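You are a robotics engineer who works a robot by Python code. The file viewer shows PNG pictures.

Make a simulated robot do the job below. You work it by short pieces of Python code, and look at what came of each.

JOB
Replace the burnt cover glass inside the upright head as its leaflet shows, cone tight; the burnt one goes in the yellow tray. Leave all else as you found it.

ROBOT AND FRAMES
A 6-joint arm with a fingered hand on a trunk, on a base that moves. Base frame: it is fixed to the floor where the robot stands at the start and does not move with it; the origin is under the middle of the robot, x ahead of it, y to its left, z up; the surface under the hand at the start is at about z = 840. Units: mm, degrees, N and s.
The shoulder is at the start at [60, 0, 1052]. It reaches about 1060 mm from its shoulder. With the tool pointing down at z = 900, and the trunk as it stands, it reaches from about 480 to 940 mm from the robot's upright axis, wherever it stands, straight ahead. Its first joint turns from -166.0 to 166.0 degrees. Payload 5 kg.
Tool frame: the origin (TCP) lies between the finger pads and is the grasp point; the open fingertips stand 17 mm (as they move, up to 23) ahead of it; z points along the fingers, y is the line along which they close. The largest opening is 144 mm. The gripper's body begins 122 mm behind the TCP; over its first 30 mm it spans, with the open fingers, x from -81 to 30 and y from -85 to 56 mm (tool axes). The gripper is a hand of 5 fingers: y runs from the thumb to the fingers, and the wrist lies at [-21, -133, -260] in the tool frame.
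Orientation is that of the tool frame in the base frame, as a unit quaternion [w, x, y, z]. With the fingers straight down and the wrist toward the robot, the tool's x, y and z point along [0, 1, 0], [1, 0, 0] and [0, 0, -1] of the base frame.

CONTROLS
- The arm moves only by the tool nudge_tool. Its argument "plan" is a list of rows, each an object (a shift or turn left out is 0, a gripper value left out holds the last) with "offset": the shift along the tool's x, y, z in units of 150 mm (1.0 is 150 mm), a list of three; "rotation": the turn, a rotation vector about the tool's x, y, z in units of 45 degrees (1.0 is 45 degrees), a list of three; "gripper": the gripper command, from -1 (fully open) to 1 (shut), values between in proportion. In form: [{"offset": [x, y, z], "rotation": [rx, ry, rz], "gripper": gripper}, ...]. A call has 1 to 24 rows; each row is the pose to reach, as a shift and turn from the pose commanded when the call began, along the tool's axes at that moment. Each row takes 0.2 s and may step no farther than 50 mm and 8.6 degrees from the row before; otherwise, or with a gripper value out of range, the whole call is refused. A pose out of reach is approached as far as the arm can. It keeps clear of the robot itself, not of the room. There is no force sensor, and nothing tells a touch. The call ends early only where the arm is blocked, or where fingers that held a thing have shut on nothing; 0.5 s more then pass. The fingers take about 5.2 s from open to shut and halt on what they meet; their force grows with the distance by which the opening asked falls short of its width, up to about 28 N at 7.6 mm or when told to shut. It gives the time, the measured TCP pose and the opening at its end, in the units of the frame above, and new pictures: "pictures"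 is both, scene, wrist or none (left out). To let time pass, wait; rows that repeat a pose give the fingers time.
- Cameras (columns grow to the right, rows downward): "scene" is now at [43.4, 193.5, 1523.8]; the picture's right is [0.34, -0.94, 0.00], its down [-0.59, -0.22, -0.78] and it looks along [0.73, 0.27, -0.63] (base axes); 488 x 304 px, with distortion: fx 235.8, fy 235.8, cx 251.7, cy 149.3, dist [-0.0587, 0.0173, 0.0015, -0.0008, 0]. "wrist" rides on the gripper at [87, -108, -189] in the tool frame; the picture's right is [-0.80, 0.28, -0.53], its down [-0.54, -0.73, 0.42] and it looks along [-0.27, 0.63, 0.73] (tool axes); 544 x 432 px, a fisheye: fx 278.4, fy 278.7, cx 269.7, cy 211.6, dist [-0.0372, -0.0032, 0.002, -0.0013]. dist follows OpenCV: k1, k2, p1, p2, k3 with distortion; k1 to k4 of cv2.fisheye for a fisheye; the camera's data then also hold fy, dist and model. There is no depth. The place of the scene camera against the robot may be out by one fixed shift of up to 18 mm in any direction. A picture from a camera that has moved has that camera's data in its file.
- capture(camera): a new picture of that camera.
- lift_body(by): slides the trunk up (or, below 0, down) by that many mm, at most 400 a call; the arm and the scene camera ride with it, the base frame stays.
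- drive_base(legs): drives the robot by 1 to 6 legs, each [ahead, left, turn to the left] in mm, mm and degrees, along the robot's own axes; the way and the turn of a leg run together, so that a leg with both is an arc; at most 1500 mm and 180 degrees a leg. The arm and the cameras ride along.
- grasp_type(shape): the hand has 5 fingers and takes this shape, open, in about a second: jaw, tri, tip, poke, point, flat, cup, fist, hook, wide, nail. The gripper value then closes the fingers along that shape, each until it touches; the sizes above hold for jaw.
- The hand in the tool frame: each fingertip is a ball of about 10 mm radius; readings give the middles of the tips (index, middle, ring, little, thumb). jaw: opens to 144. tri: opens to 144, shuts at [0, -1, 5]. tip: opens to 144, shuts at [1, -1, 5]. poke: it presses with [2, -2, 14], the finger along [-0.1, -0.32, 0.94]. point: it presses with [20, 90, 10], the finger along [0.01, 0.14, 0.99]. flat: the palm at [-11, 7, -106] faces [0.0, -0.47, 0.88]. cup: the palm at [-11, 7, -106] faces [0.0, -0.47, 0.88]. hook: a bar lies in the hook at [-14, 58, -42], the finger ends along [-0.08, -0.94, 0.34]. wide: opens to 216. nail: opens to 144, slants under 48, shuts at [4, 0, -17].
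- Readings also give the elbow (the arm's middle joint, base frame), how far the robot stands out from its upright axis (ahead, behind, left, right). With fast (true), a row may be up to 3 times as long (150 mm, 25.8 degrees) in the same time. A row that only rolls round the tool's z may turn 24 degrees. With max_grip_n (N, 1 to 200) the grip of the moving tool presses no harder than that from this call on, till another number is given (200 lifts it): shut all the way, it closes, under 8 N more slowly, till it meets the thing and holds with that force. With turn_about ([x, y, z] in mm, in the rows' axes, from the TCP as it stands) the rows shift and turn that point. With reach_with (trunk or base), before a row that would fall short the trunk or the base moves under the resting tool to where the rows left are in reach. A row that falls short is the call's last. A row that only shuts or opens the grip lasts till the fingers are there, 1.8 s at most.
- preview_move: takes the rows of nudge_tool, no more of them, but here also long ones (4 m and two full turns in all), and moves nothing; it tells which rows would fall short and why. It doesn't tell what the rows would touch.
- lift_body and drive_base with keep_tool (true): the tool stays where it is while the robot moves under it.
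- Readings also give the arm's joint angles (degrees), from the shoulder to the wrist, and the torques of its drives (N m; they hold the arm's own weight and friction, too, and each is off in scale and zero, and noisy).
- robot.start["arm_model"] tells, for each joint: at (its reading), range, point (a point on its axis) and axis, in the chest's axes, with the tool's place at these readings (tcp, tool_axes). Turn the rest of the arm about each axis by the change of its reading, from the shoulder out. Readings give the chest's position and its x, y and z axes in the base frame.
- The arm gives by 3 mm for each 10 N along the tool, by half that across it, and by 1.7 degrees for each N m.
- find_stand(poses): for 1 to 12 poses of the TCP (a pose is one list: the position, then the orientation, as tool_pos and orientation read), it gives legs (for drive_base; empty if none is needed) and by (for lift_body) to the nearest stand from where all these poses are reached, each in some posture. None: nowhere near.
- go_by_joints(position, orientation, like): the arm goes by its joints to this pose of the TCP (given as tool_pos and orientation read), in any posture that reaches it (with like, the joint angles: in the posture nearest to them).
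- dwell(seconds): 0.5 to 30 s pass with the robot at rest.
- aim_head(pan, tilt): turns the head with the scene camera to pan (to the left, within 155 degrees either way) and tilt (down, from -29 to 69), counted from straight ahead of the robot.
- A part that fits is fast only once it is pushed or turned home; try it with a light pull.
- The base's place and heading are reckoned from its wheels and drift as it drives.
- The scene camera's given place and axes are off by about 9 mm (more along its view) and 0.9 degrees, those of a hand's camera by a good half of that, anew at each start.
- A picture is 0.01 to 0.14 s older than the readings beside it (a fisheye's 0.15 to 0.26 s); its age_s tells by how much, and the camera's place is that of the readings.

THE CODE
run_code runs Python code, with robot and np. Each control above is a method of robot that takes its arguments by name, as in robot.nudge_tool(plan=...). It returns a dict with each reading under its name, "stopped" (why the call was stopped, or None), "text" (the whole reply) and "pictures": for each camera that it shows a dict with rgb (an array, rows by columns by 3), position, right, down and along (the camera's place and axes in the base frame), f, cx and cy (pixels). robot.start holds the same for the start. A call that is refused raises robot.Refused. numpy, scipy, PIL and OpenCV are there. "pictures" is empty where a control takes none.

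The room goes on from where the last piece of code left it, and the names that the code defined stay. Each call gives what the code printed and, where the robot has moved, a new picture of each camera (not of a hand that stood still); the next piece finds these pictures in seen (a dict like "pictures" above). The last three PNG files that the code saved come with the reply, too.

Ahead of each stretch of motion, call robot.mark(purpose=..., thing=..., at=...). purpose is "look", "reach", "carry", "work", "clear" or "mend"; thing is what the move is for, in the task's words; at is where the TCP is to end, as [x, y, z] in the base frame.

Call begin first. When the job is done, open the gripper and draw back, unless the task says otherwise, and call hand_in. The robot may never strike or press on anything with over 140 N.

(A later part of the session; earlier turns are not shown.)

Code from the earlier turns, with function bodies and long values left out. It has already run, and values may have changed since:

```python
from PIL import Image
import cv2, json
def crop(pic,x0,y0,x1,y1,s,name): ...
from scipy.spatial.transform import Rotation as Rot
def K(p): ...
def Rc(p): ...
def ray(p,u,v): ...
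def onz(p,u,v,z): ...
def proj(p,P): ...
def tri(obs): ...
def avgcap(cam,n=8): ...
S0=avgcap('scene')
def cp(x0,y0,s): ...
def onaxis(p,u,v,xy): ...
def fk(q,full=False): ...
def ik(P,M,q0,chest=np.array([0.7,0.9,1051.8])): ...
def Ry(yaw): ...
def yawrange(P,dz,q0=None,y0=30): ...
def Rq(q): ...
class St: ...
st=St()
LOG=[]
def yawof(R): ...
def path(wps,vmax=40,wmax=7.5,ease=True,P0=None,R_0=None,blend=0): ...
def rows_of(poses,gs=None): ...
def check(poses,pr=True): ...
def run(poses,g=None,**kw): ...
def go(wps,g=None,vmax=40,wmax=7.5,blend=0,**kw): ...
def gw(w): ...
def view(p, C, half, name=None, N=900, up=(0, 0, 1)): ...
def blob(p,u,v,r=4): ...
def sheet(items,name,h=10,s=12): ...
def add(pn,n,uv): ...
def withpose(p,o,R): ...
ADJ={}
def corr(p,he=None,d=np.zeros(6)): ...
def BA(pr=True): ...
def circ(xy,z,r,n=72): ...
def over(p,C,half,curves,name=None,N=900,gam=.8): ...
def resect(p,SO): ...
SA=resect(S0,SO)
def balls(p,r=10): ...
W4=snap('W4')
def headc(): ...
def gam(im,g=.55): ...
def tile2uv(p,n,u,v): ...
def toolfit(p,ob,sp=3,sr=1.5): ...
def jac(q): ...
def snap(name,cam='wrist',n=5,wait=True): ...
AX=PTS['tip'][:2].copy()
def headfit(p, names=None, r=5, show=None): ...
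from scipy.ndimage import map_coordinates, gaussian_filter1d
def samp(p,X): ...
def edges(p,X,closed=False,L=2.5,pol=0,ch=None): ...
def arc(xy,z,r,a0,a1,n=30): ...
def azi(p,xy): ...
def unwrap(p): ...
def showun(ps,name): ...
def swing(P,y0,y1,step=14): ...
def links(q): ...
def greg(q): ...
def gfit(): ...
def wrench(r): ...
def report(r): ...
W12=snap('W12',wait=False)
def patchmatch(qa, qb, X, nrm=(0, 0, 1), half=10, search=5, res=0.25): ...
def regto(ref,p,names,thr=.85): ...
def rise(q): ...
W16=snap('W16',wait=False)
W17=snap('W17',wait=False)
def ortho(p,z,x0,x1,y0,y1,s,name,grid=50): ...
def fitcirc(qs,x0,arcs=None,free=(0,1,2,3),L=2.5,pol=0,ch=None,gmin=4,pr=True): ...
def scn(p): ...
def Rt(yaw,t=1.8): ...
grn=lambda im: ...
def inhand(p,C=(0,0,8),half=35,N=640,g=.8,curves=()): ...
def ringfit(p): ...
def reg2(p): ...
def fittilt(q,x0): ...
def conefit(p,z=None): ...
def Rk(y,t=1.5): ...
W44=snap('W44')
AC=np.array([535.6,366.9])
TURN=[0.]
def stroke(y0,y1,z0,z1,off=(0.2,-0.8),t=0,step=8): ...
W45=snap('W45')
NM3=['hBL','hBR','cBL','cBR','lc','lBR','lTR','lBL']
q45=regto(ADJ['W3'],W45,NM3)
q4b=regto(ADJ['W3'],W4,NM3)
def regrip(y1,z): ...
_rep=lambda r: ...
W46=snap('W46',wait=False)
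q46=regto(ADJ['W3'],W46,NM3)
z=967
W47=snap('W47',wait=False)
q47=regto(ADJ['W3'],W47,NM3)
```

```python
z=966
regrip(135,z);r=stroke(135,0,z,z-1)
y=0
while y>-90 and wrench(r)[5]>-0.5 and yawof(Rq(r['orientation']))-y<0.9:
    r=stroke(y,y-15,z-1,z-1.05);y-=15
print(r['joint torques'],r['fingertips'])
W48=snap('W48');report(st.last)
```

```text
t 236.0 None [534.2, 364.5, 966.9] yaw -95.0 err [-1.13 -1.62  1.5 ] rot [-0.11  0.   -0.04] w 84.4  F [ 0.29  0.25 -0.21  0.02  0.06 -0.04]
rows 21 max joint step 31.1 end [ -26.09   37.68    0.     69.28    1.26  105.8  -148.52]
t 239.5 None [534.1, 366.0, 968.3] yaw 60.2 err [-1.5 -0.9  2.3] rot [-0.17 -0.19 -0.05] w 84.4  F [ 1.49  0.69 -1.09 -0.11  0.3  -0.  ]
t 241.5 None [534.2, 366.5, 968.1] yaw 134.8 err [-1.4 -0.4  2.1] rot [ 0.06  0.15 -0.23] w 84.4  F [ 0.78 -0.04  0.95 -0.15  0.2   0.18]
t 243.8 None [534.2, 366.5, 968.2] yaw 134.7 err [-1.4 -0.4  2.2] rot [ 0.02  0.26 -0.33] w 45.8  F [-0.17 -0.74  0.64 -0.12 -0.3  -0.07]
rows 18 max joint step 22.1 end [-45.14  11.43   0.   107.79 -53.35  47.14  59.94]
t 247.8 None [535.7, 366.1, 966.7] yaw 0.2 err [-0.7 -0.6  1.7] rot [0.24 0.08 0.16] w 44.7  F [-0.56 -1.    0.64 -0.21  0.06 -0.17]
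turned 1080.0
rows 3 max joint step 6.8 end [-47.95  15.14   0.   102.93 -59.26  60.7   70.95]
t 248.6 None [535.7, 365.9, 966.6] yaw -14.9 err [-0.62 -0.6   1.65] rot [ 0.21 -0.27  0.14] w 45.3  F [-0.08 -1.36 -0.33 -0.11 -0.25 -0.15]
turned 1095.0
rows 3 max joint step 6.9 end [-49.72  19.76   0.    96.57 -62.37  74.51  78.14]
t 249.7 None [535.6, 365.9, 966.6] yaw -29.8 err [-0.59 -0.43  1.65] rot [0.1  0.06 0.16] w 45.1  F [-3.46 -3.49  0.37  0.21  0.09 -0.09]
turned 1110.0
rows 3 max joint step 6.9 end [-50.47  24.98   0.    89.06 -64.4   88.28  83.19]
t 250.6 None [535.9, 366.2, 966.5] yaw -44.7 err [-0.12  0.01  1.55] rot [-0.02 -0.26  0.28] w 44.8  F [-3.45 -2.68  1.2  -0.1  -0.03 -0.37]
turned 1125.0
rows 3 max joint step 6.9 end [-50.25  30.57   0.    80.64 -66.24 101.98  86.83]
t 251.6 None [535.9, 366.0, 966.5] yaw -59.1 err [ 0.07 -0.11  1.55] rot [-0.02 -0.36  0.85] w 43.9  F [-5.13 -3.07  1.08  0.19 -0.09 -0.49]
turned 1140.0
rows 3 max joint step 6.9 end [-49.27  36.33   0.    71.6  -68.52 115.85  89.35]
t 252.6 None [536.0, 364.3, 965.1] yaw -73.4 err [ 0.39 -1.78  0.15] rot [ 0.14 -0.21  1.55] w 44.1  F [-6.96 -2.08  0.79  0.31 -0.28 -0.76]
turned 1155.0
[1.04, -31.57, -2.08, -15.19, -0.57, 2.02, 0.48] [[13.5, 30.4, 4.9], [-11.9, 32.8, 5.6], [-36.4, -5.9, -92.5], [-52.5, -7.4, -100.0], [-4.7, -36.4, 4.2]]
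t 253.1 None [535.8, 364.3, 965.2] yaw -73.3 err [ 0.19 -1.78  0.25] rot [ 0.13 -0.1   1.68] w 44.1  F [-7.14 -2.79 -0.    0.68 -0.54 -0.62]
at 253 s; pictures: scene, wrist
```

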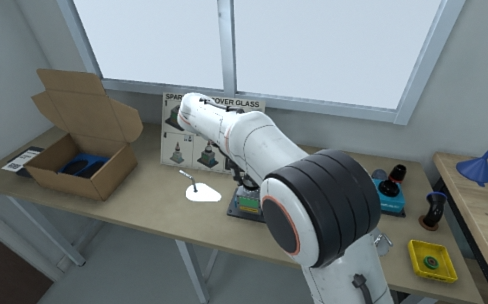

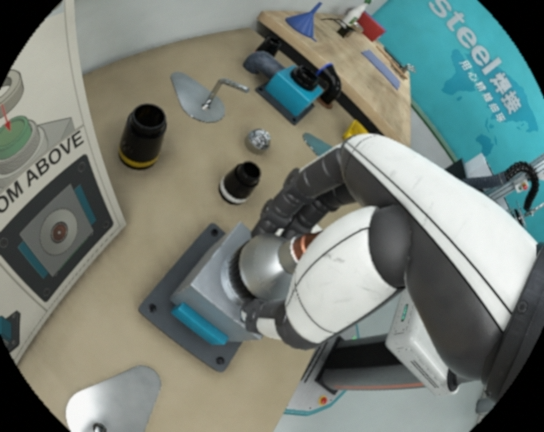

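```python
q48=regto(q47,W48,NM3,.75);rise(q48)
r=stroke(-75,-86,965,965,off=(0.8,-0.8),step=4);print(r['joint torques'],r['fingertips'])
W49=snap('W49');report(st.last);q49=regto(q48,W49,NM3,.75);rise(q49)
def knurl(q,a0,a1):
    return samp(q,np.array([arc(AX,z,28.5,a0,a1,int((a1-a0)*20)) for z in np.arange(969,954,-.12)]))
a=azi(q49,AX);print(a,azi(q48,AX),azi(ADJ['W3'],AX))
U=[knurl(q,a-35,a+20) for q in (ADJ['W3'],q48,q49)]
Image.fromarray(np.vstack([np.clip((u-u.mean(1,keepdims=True))*8+128,0,255) for u in U]).astype(np.uint8)).save('a.png')
def phase(u):
    s=u.mean((0,2));s=(s-gaussian_filter1d(s,80))*np.hanning(len(s));t=np.arange(len(s))/20-len(s)/40
    per=np.arange(4,12,.05);A=np.array([np.sum(s*np.exp(-2j*np.pi*t/p_)) for p_ in per]);i=np.abs(A).argmax();return per[i],-np.angle(A[i])/2/np.pi*per[i]
print([phase(u) for u in U])
```

```text
['hBL', 'hBR', 'cBL', 'lc', 'lBR', 'lTR', 'lBL']
d [-0.54  1.05  0.33 -0.05 -0.02 -0.28] sd [0.4  0.45 0.73 0.2  0.26 0.13] true [535.76 365.64 965.84] rms 0.2751715669040075
-2.40 -1.85 -4.00 
rows 4 max joint step 3.5 end [-48.21  40.44   0.    64.95 -70.69 126.23  90.61]
t 254.3 None [530.7, 364.0, 966.2] yaw -84.5 err [-4.16 -2.05  1.2 ] rot [-0.47  0.44  1.5 ] w 43.0  F [ 3.56  1.58 -1.99  0.61 -0.49 -0.63]
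turned 1166.0
[3.01, -32.49, -2.18, -17.54, -1.87, -0.61, 1.0] [[12.0, 32.7, 6.1], [-12.3, 31.1, 5.4], [-36.4, -5.9, -92.5], [-52.5, -7.4, -100.0], [-3.5, -36.7, 4.0]]
t 254.8 None [530.7, 364.0, 966.2] yaw -84.4 err [-4.16 -2.05  1.2 ] rot [-0.36  0.45  1.62] w 43.0  F [ 4.66  2.98 -1.53  0.28 -0.27 -0.84]
['hBL', 'hBR', 'cBL', 'cBR', 'lc', 'lBR', 'lTR', 'lBL']
d [ 0.22  0.09  0.05  0.04 -0.08  0.01] sd [0.33 0.41 0.63 0.19 0.24 0.11] true [531.44 364.57 965.76] rms 0.19193014117288162
-2.00 -2.30 -3.60 
58.44159278200896 68.19988443472765 41.88898450513052
[(np.float64(10.099999999999978), np.float64(-2.12137030807835)), (np.float64(8.849999999999984), np.float64(-2.7286811495594714)), (np.float64(11.94999999999997), np.float64(1.8289010675727642))]
at 255 s; pictures: scene, wrist, a.png
```

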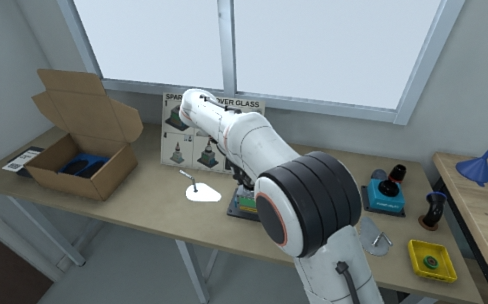

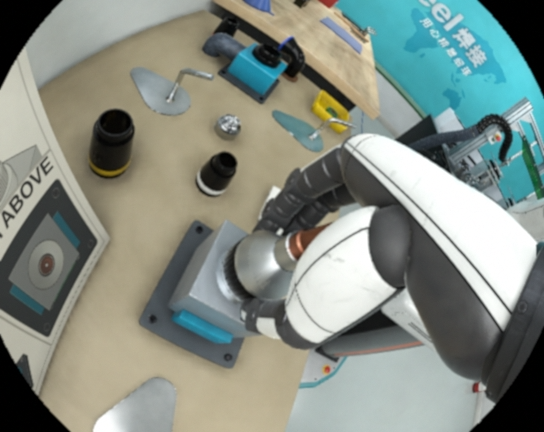

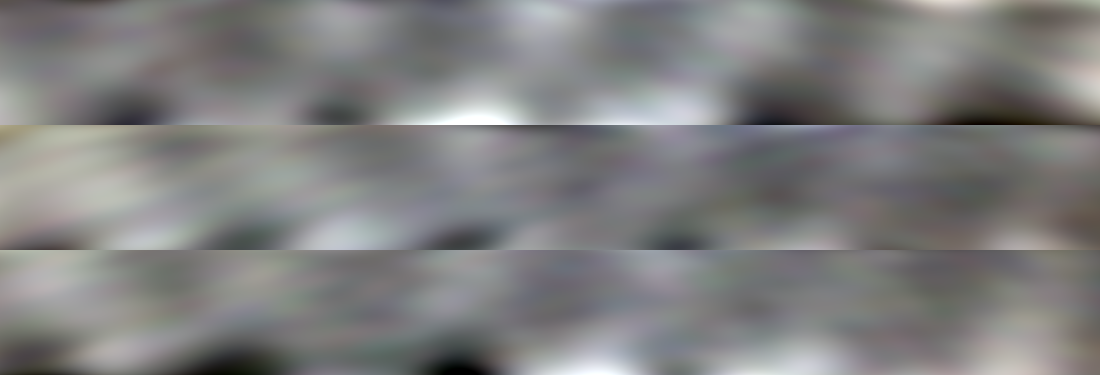

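```python
robot.mark(purpose='clear',thing='cone',at=[535,366,1100])
run([(st.P,st.R)],g=gw(84))
W50=snap('W50',n=12,wait=False);q50=regto(ADJ['W3'],W50,NM3,.75);rise(q50);rise(ADJ['W3'])
Image.fromarray(np.hstack([over(x,[*AX,965],45,[circ(AX,972,28.5,36),circ(AX,949,28.5,36)],N=660,gam=.8) for x in (ADJ['W3'],q50,q47)])).save('b.png')
a=50;zs=np.arange(978,932,-.1)
U=[samp(q,np.array([arc(AX,z,28.5,a-35,a+25,500) for z in zs])) for q in (ADJ['W3'],q50,q47)]
Image.fromarray(cv2.resize(gam(np.clip(np.hstack(U),0,255),.7),None,fx=1,fy=2)).save('a.png')
for u in U:
    s=u[:,100:450].mean((1,2));g=np.gradient(s);i=np.arange(20,120);w=np.clip(-g[i]-.3*(-g[i]).max(),0,None);print('knurl top',(zs[i]*w).sum()/w.sum())
```

```text
t 256.5 None [533.6, 364.9, 966.1] yaw -86.0 err [-1.26 -1.15  1.1 ] rot [-0.24  0.22  0.01] w 84.2  F [-0.69 -0.93 -0.54  0.19 -0.18  0.11]
['hBL', 'hBR', 'cBL', 'lc', 'lBR', 'lTR', 'lBL']
d [-0.69  1.   -0.86 -0.09 -0.33 -0.15] sd [0.41 0.42 0.7  0.19 0.26 0.12] true [533.28 365.36 965.45] rms 0.11268765184400309
-2.10 -0.05 -3.65 
-2.10 -1.45 -3.55 
knurl top 971.6947984399362
knurl top 972.092610634527
knurl top 973.0381704486689
at 257 s; pictures: scene, wrist, b.png, a.png
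```

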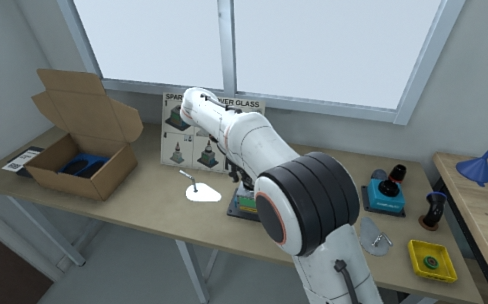

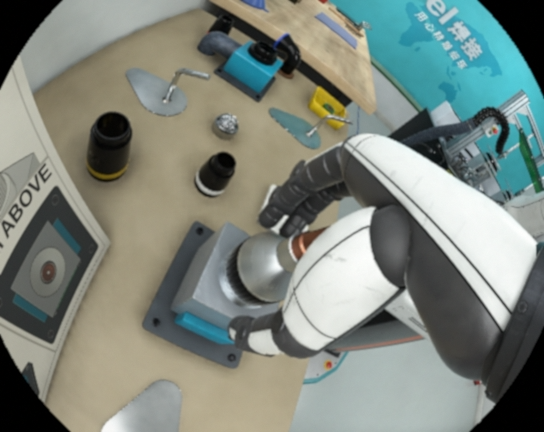

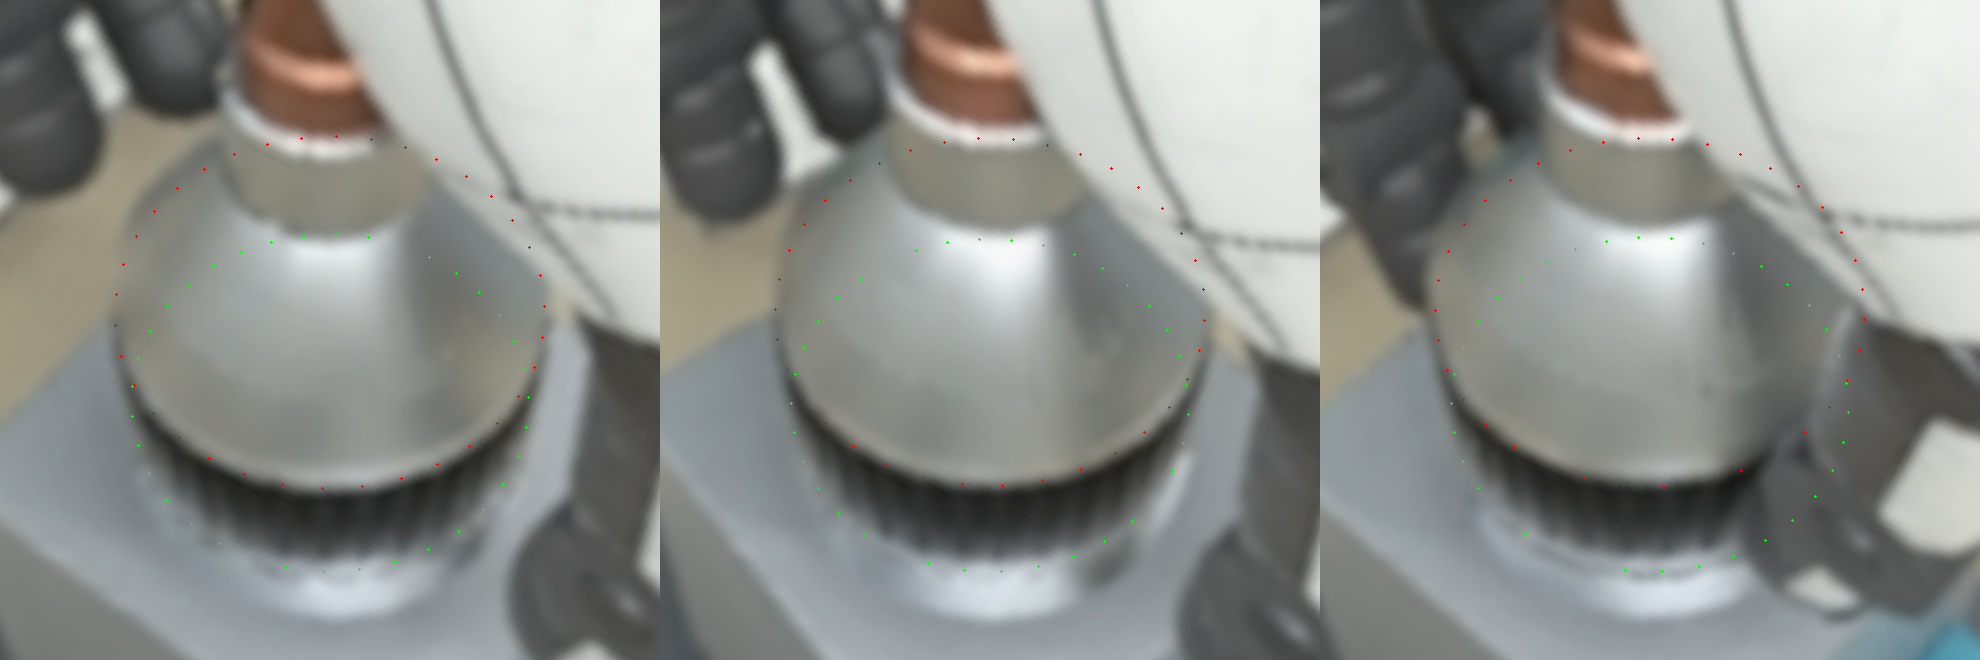

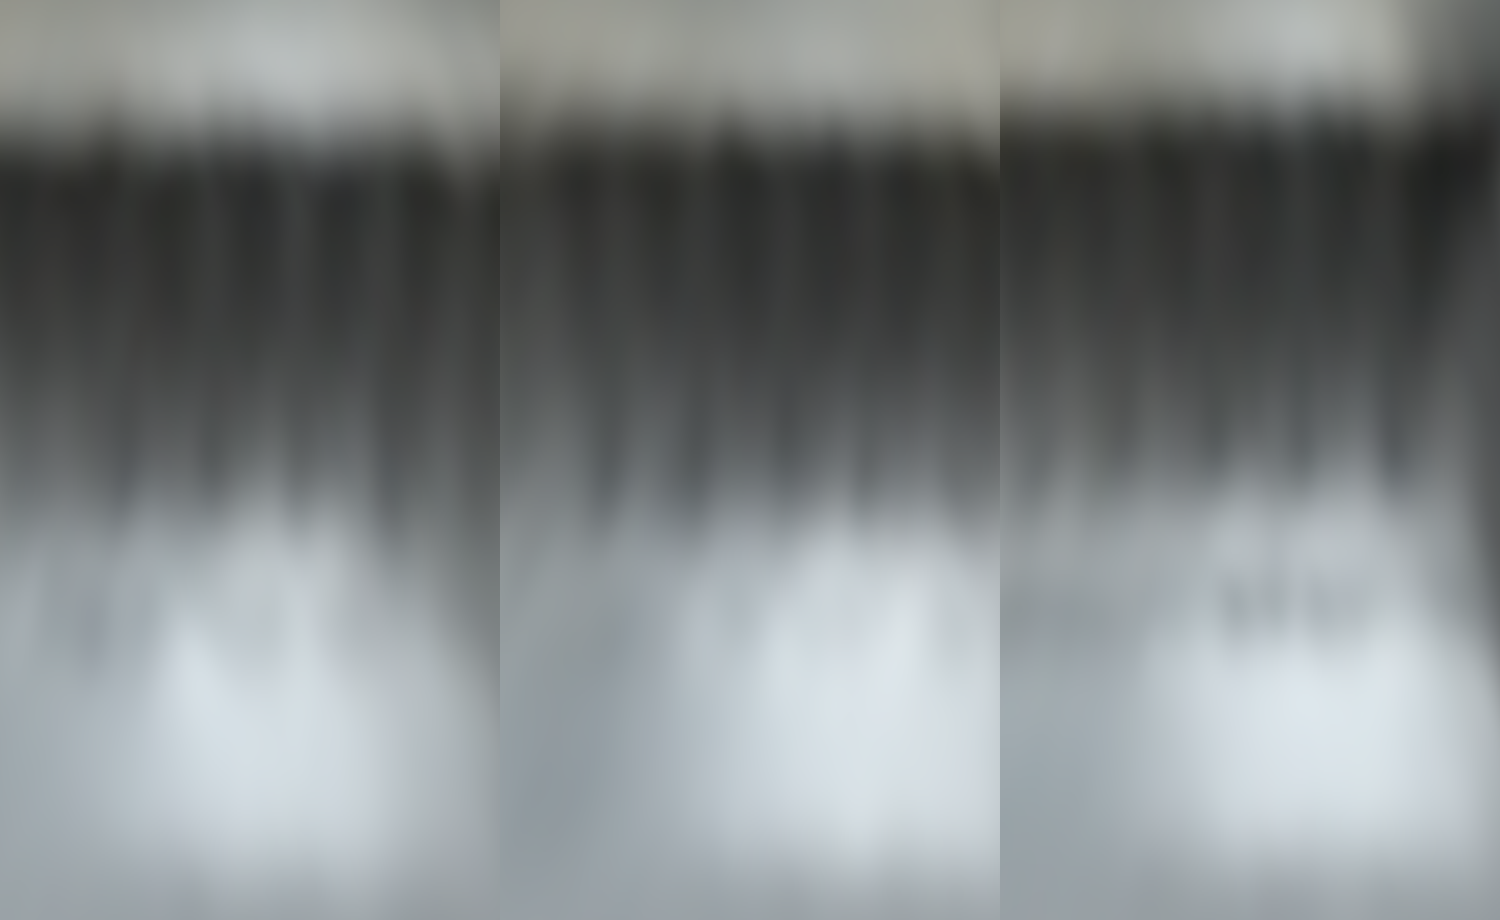

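```python
robot.mark(purpose='clear',thing='upright head',at=[505,180,1140])
go([([535,366,1110],-35),([505,180,1140],0)],g=-1.,vmax=34,blend=.8)
S51=scn(snap('S51','scene',n=10));W51=snap('W51',wait=False)
Image.fromarray(np.vstack([cv2.resize(p['rgb'][135:295,165:475],None,fx=4,fy=4,interpolation=cv2.INTER_CUBIC) for p in (S0,S51)])).save('a.png')
Image.fromarray(np.hstack([ortho(p,868,410,590,-290,-110,3.5,None,grid=20) for p in (SA,S51,corr(W51))])).save('b.png')
crop(W51,0,0,544,432,2.5,'c.png')
```

```text
rows 14 max joint step 11.3 end [-26.83 -16.6    0.   112.16 -36.56  61.17  18.14]
t 260.6 None [505.3, 178.7, 1140.7] yaw 0.0 err [ 0.3 -1.3  0.7] rot [-0.16 -0.32  0.  ] w 138.2  F [ 1.06  0.42  0.77 -0.04  0.35  0.  ]
at 261 s; pictures: scene, wrist, a.png, b.png, c.png
```

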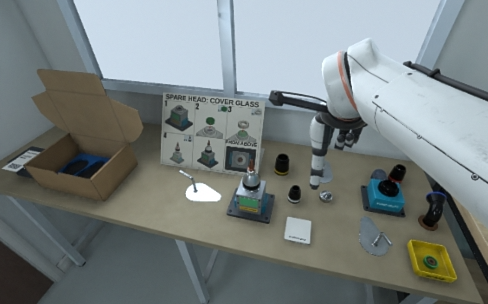

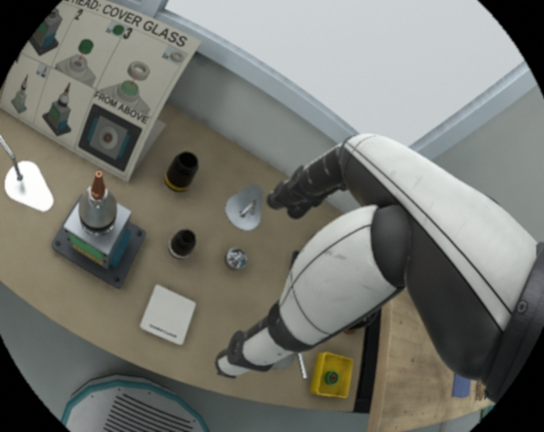

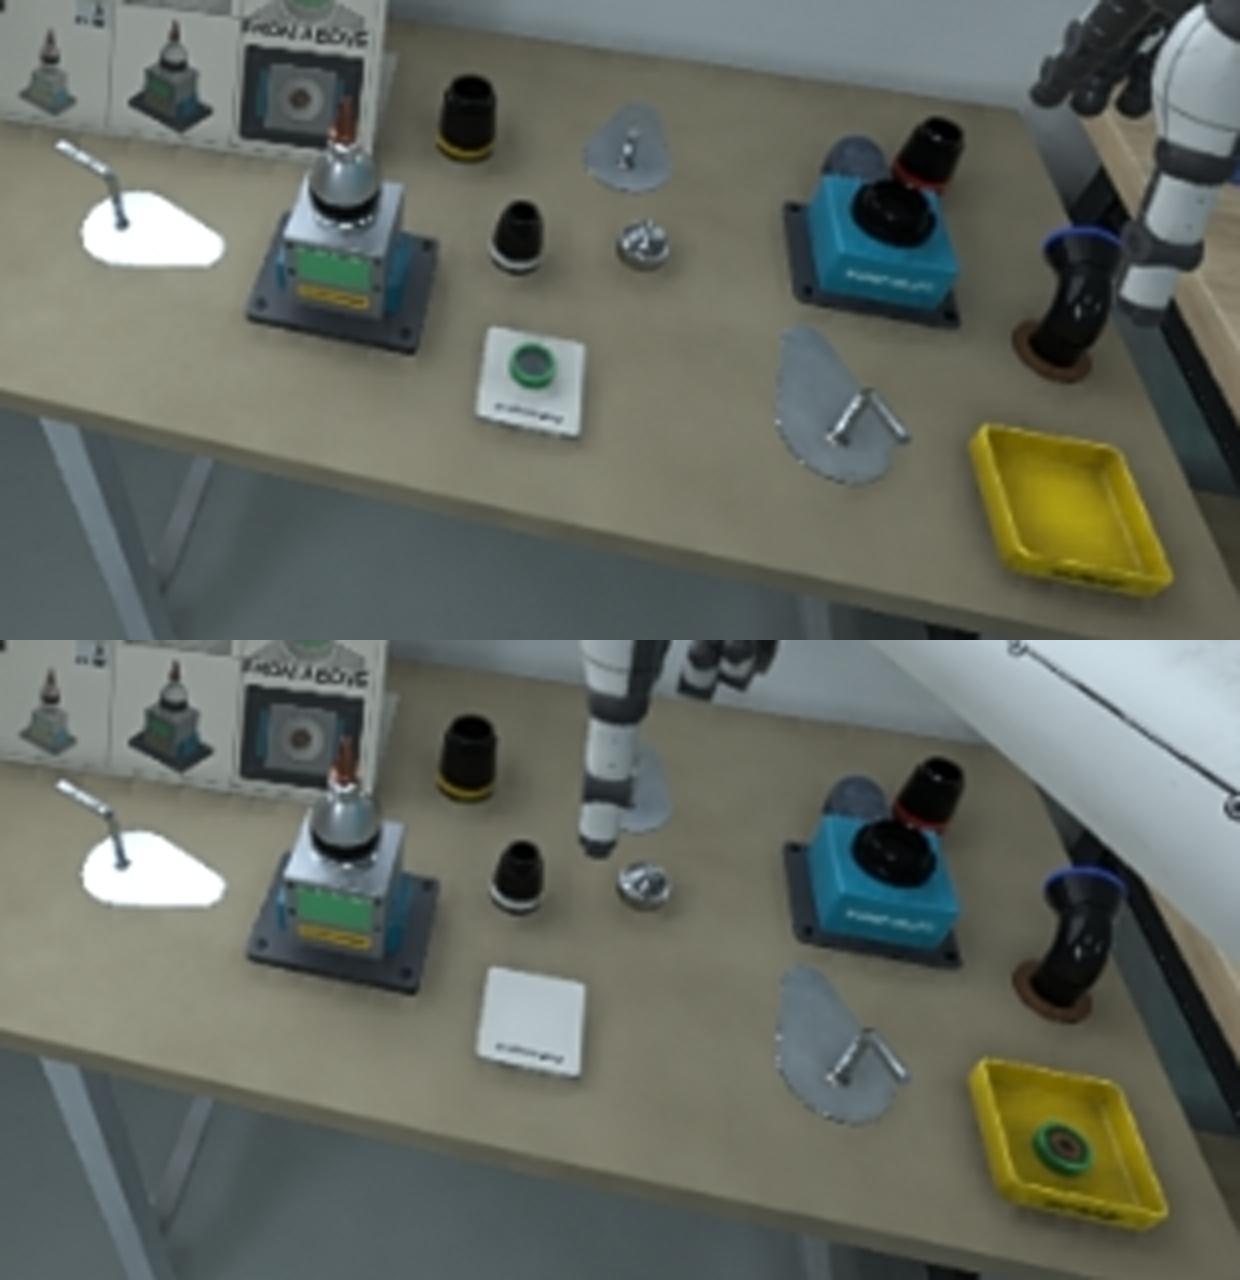

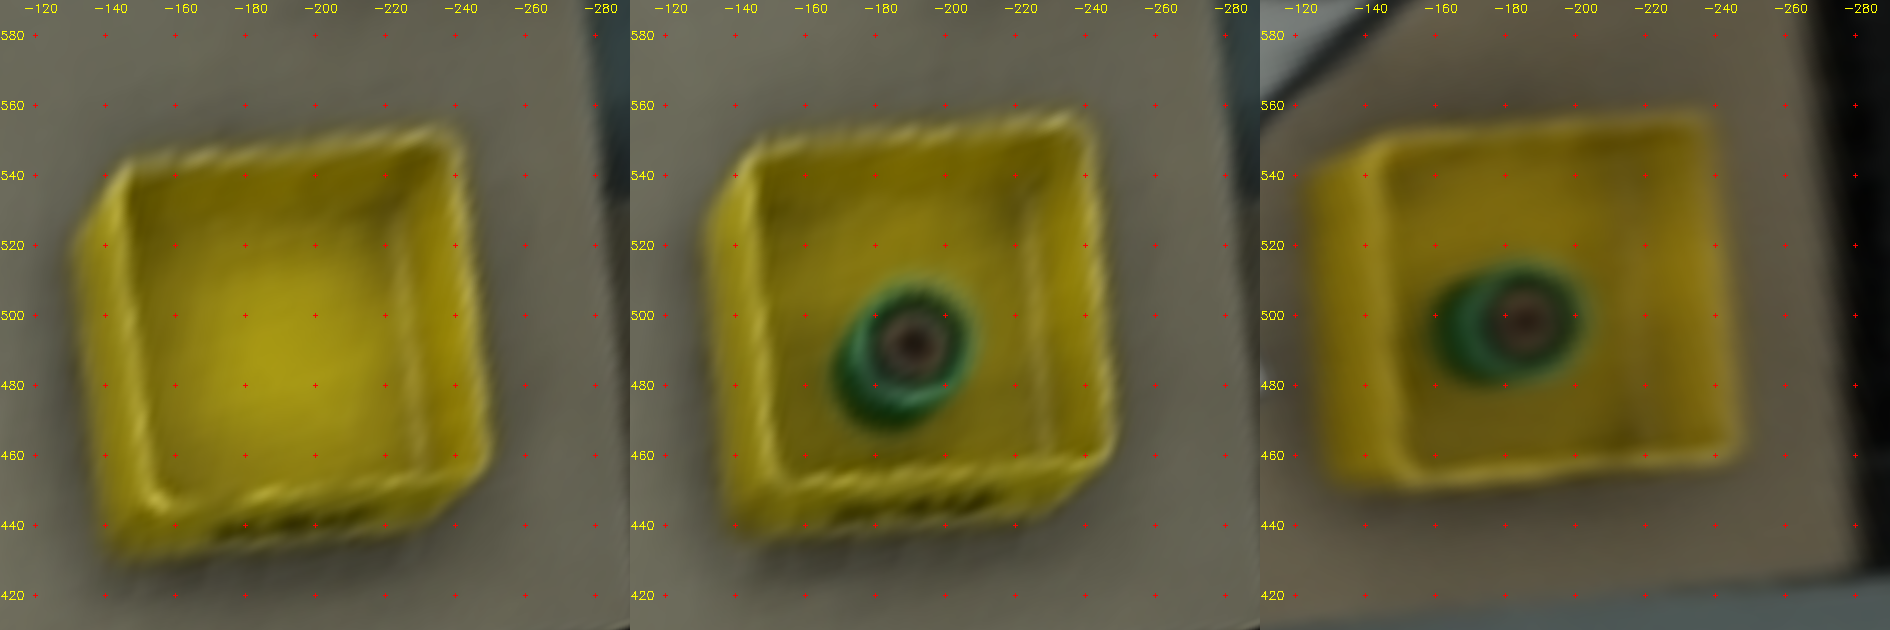

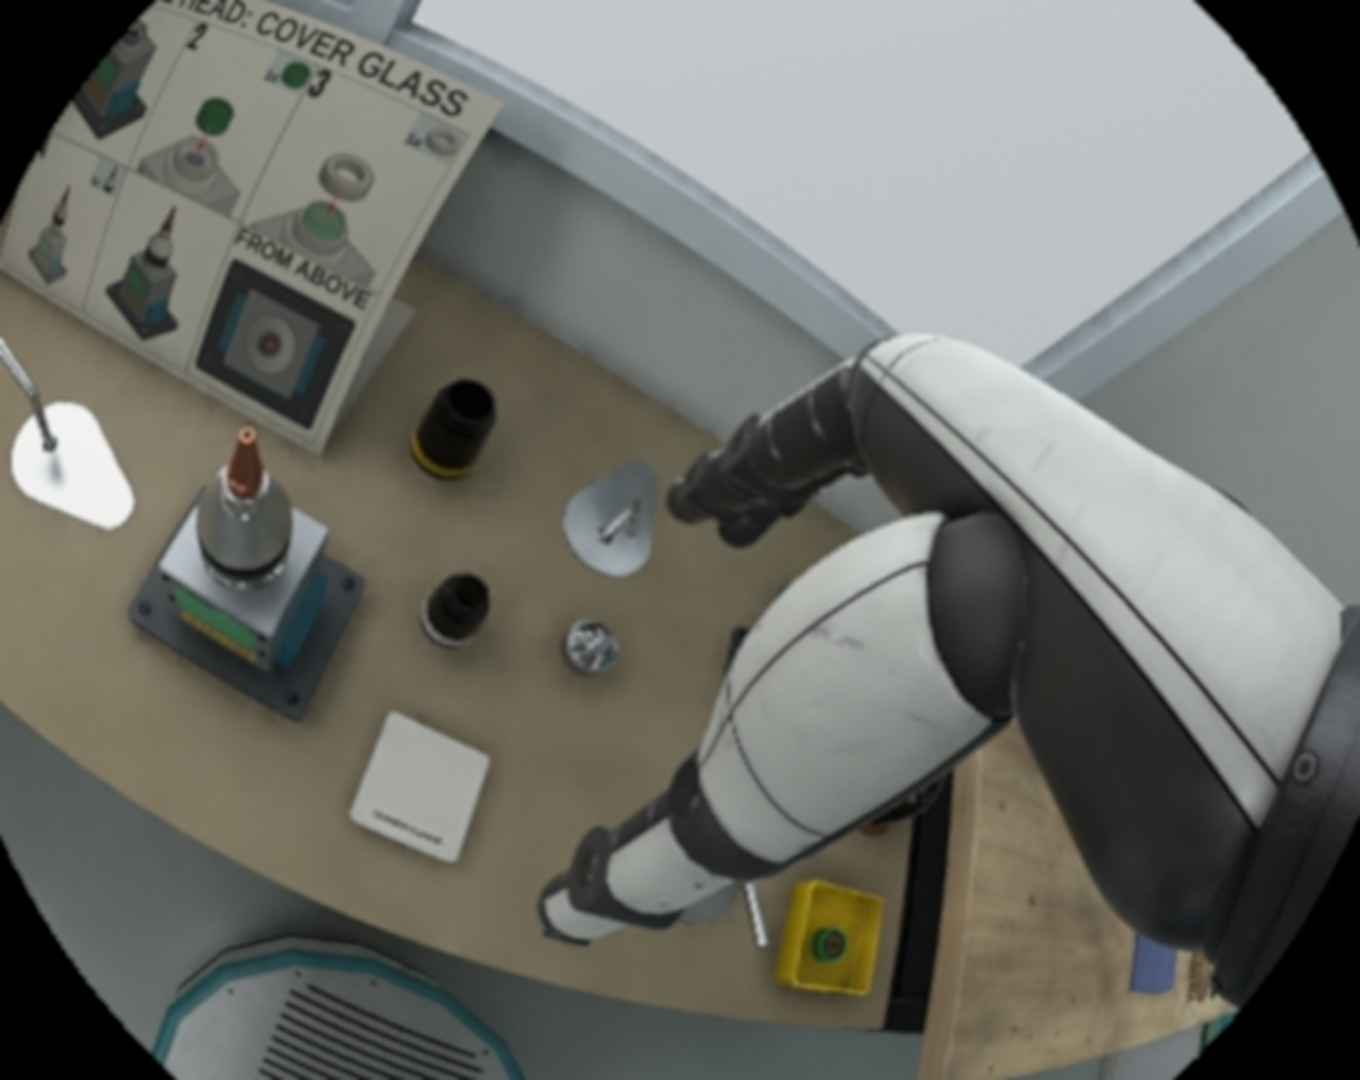

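Request:
hand_in()

```text
Handed in.
```

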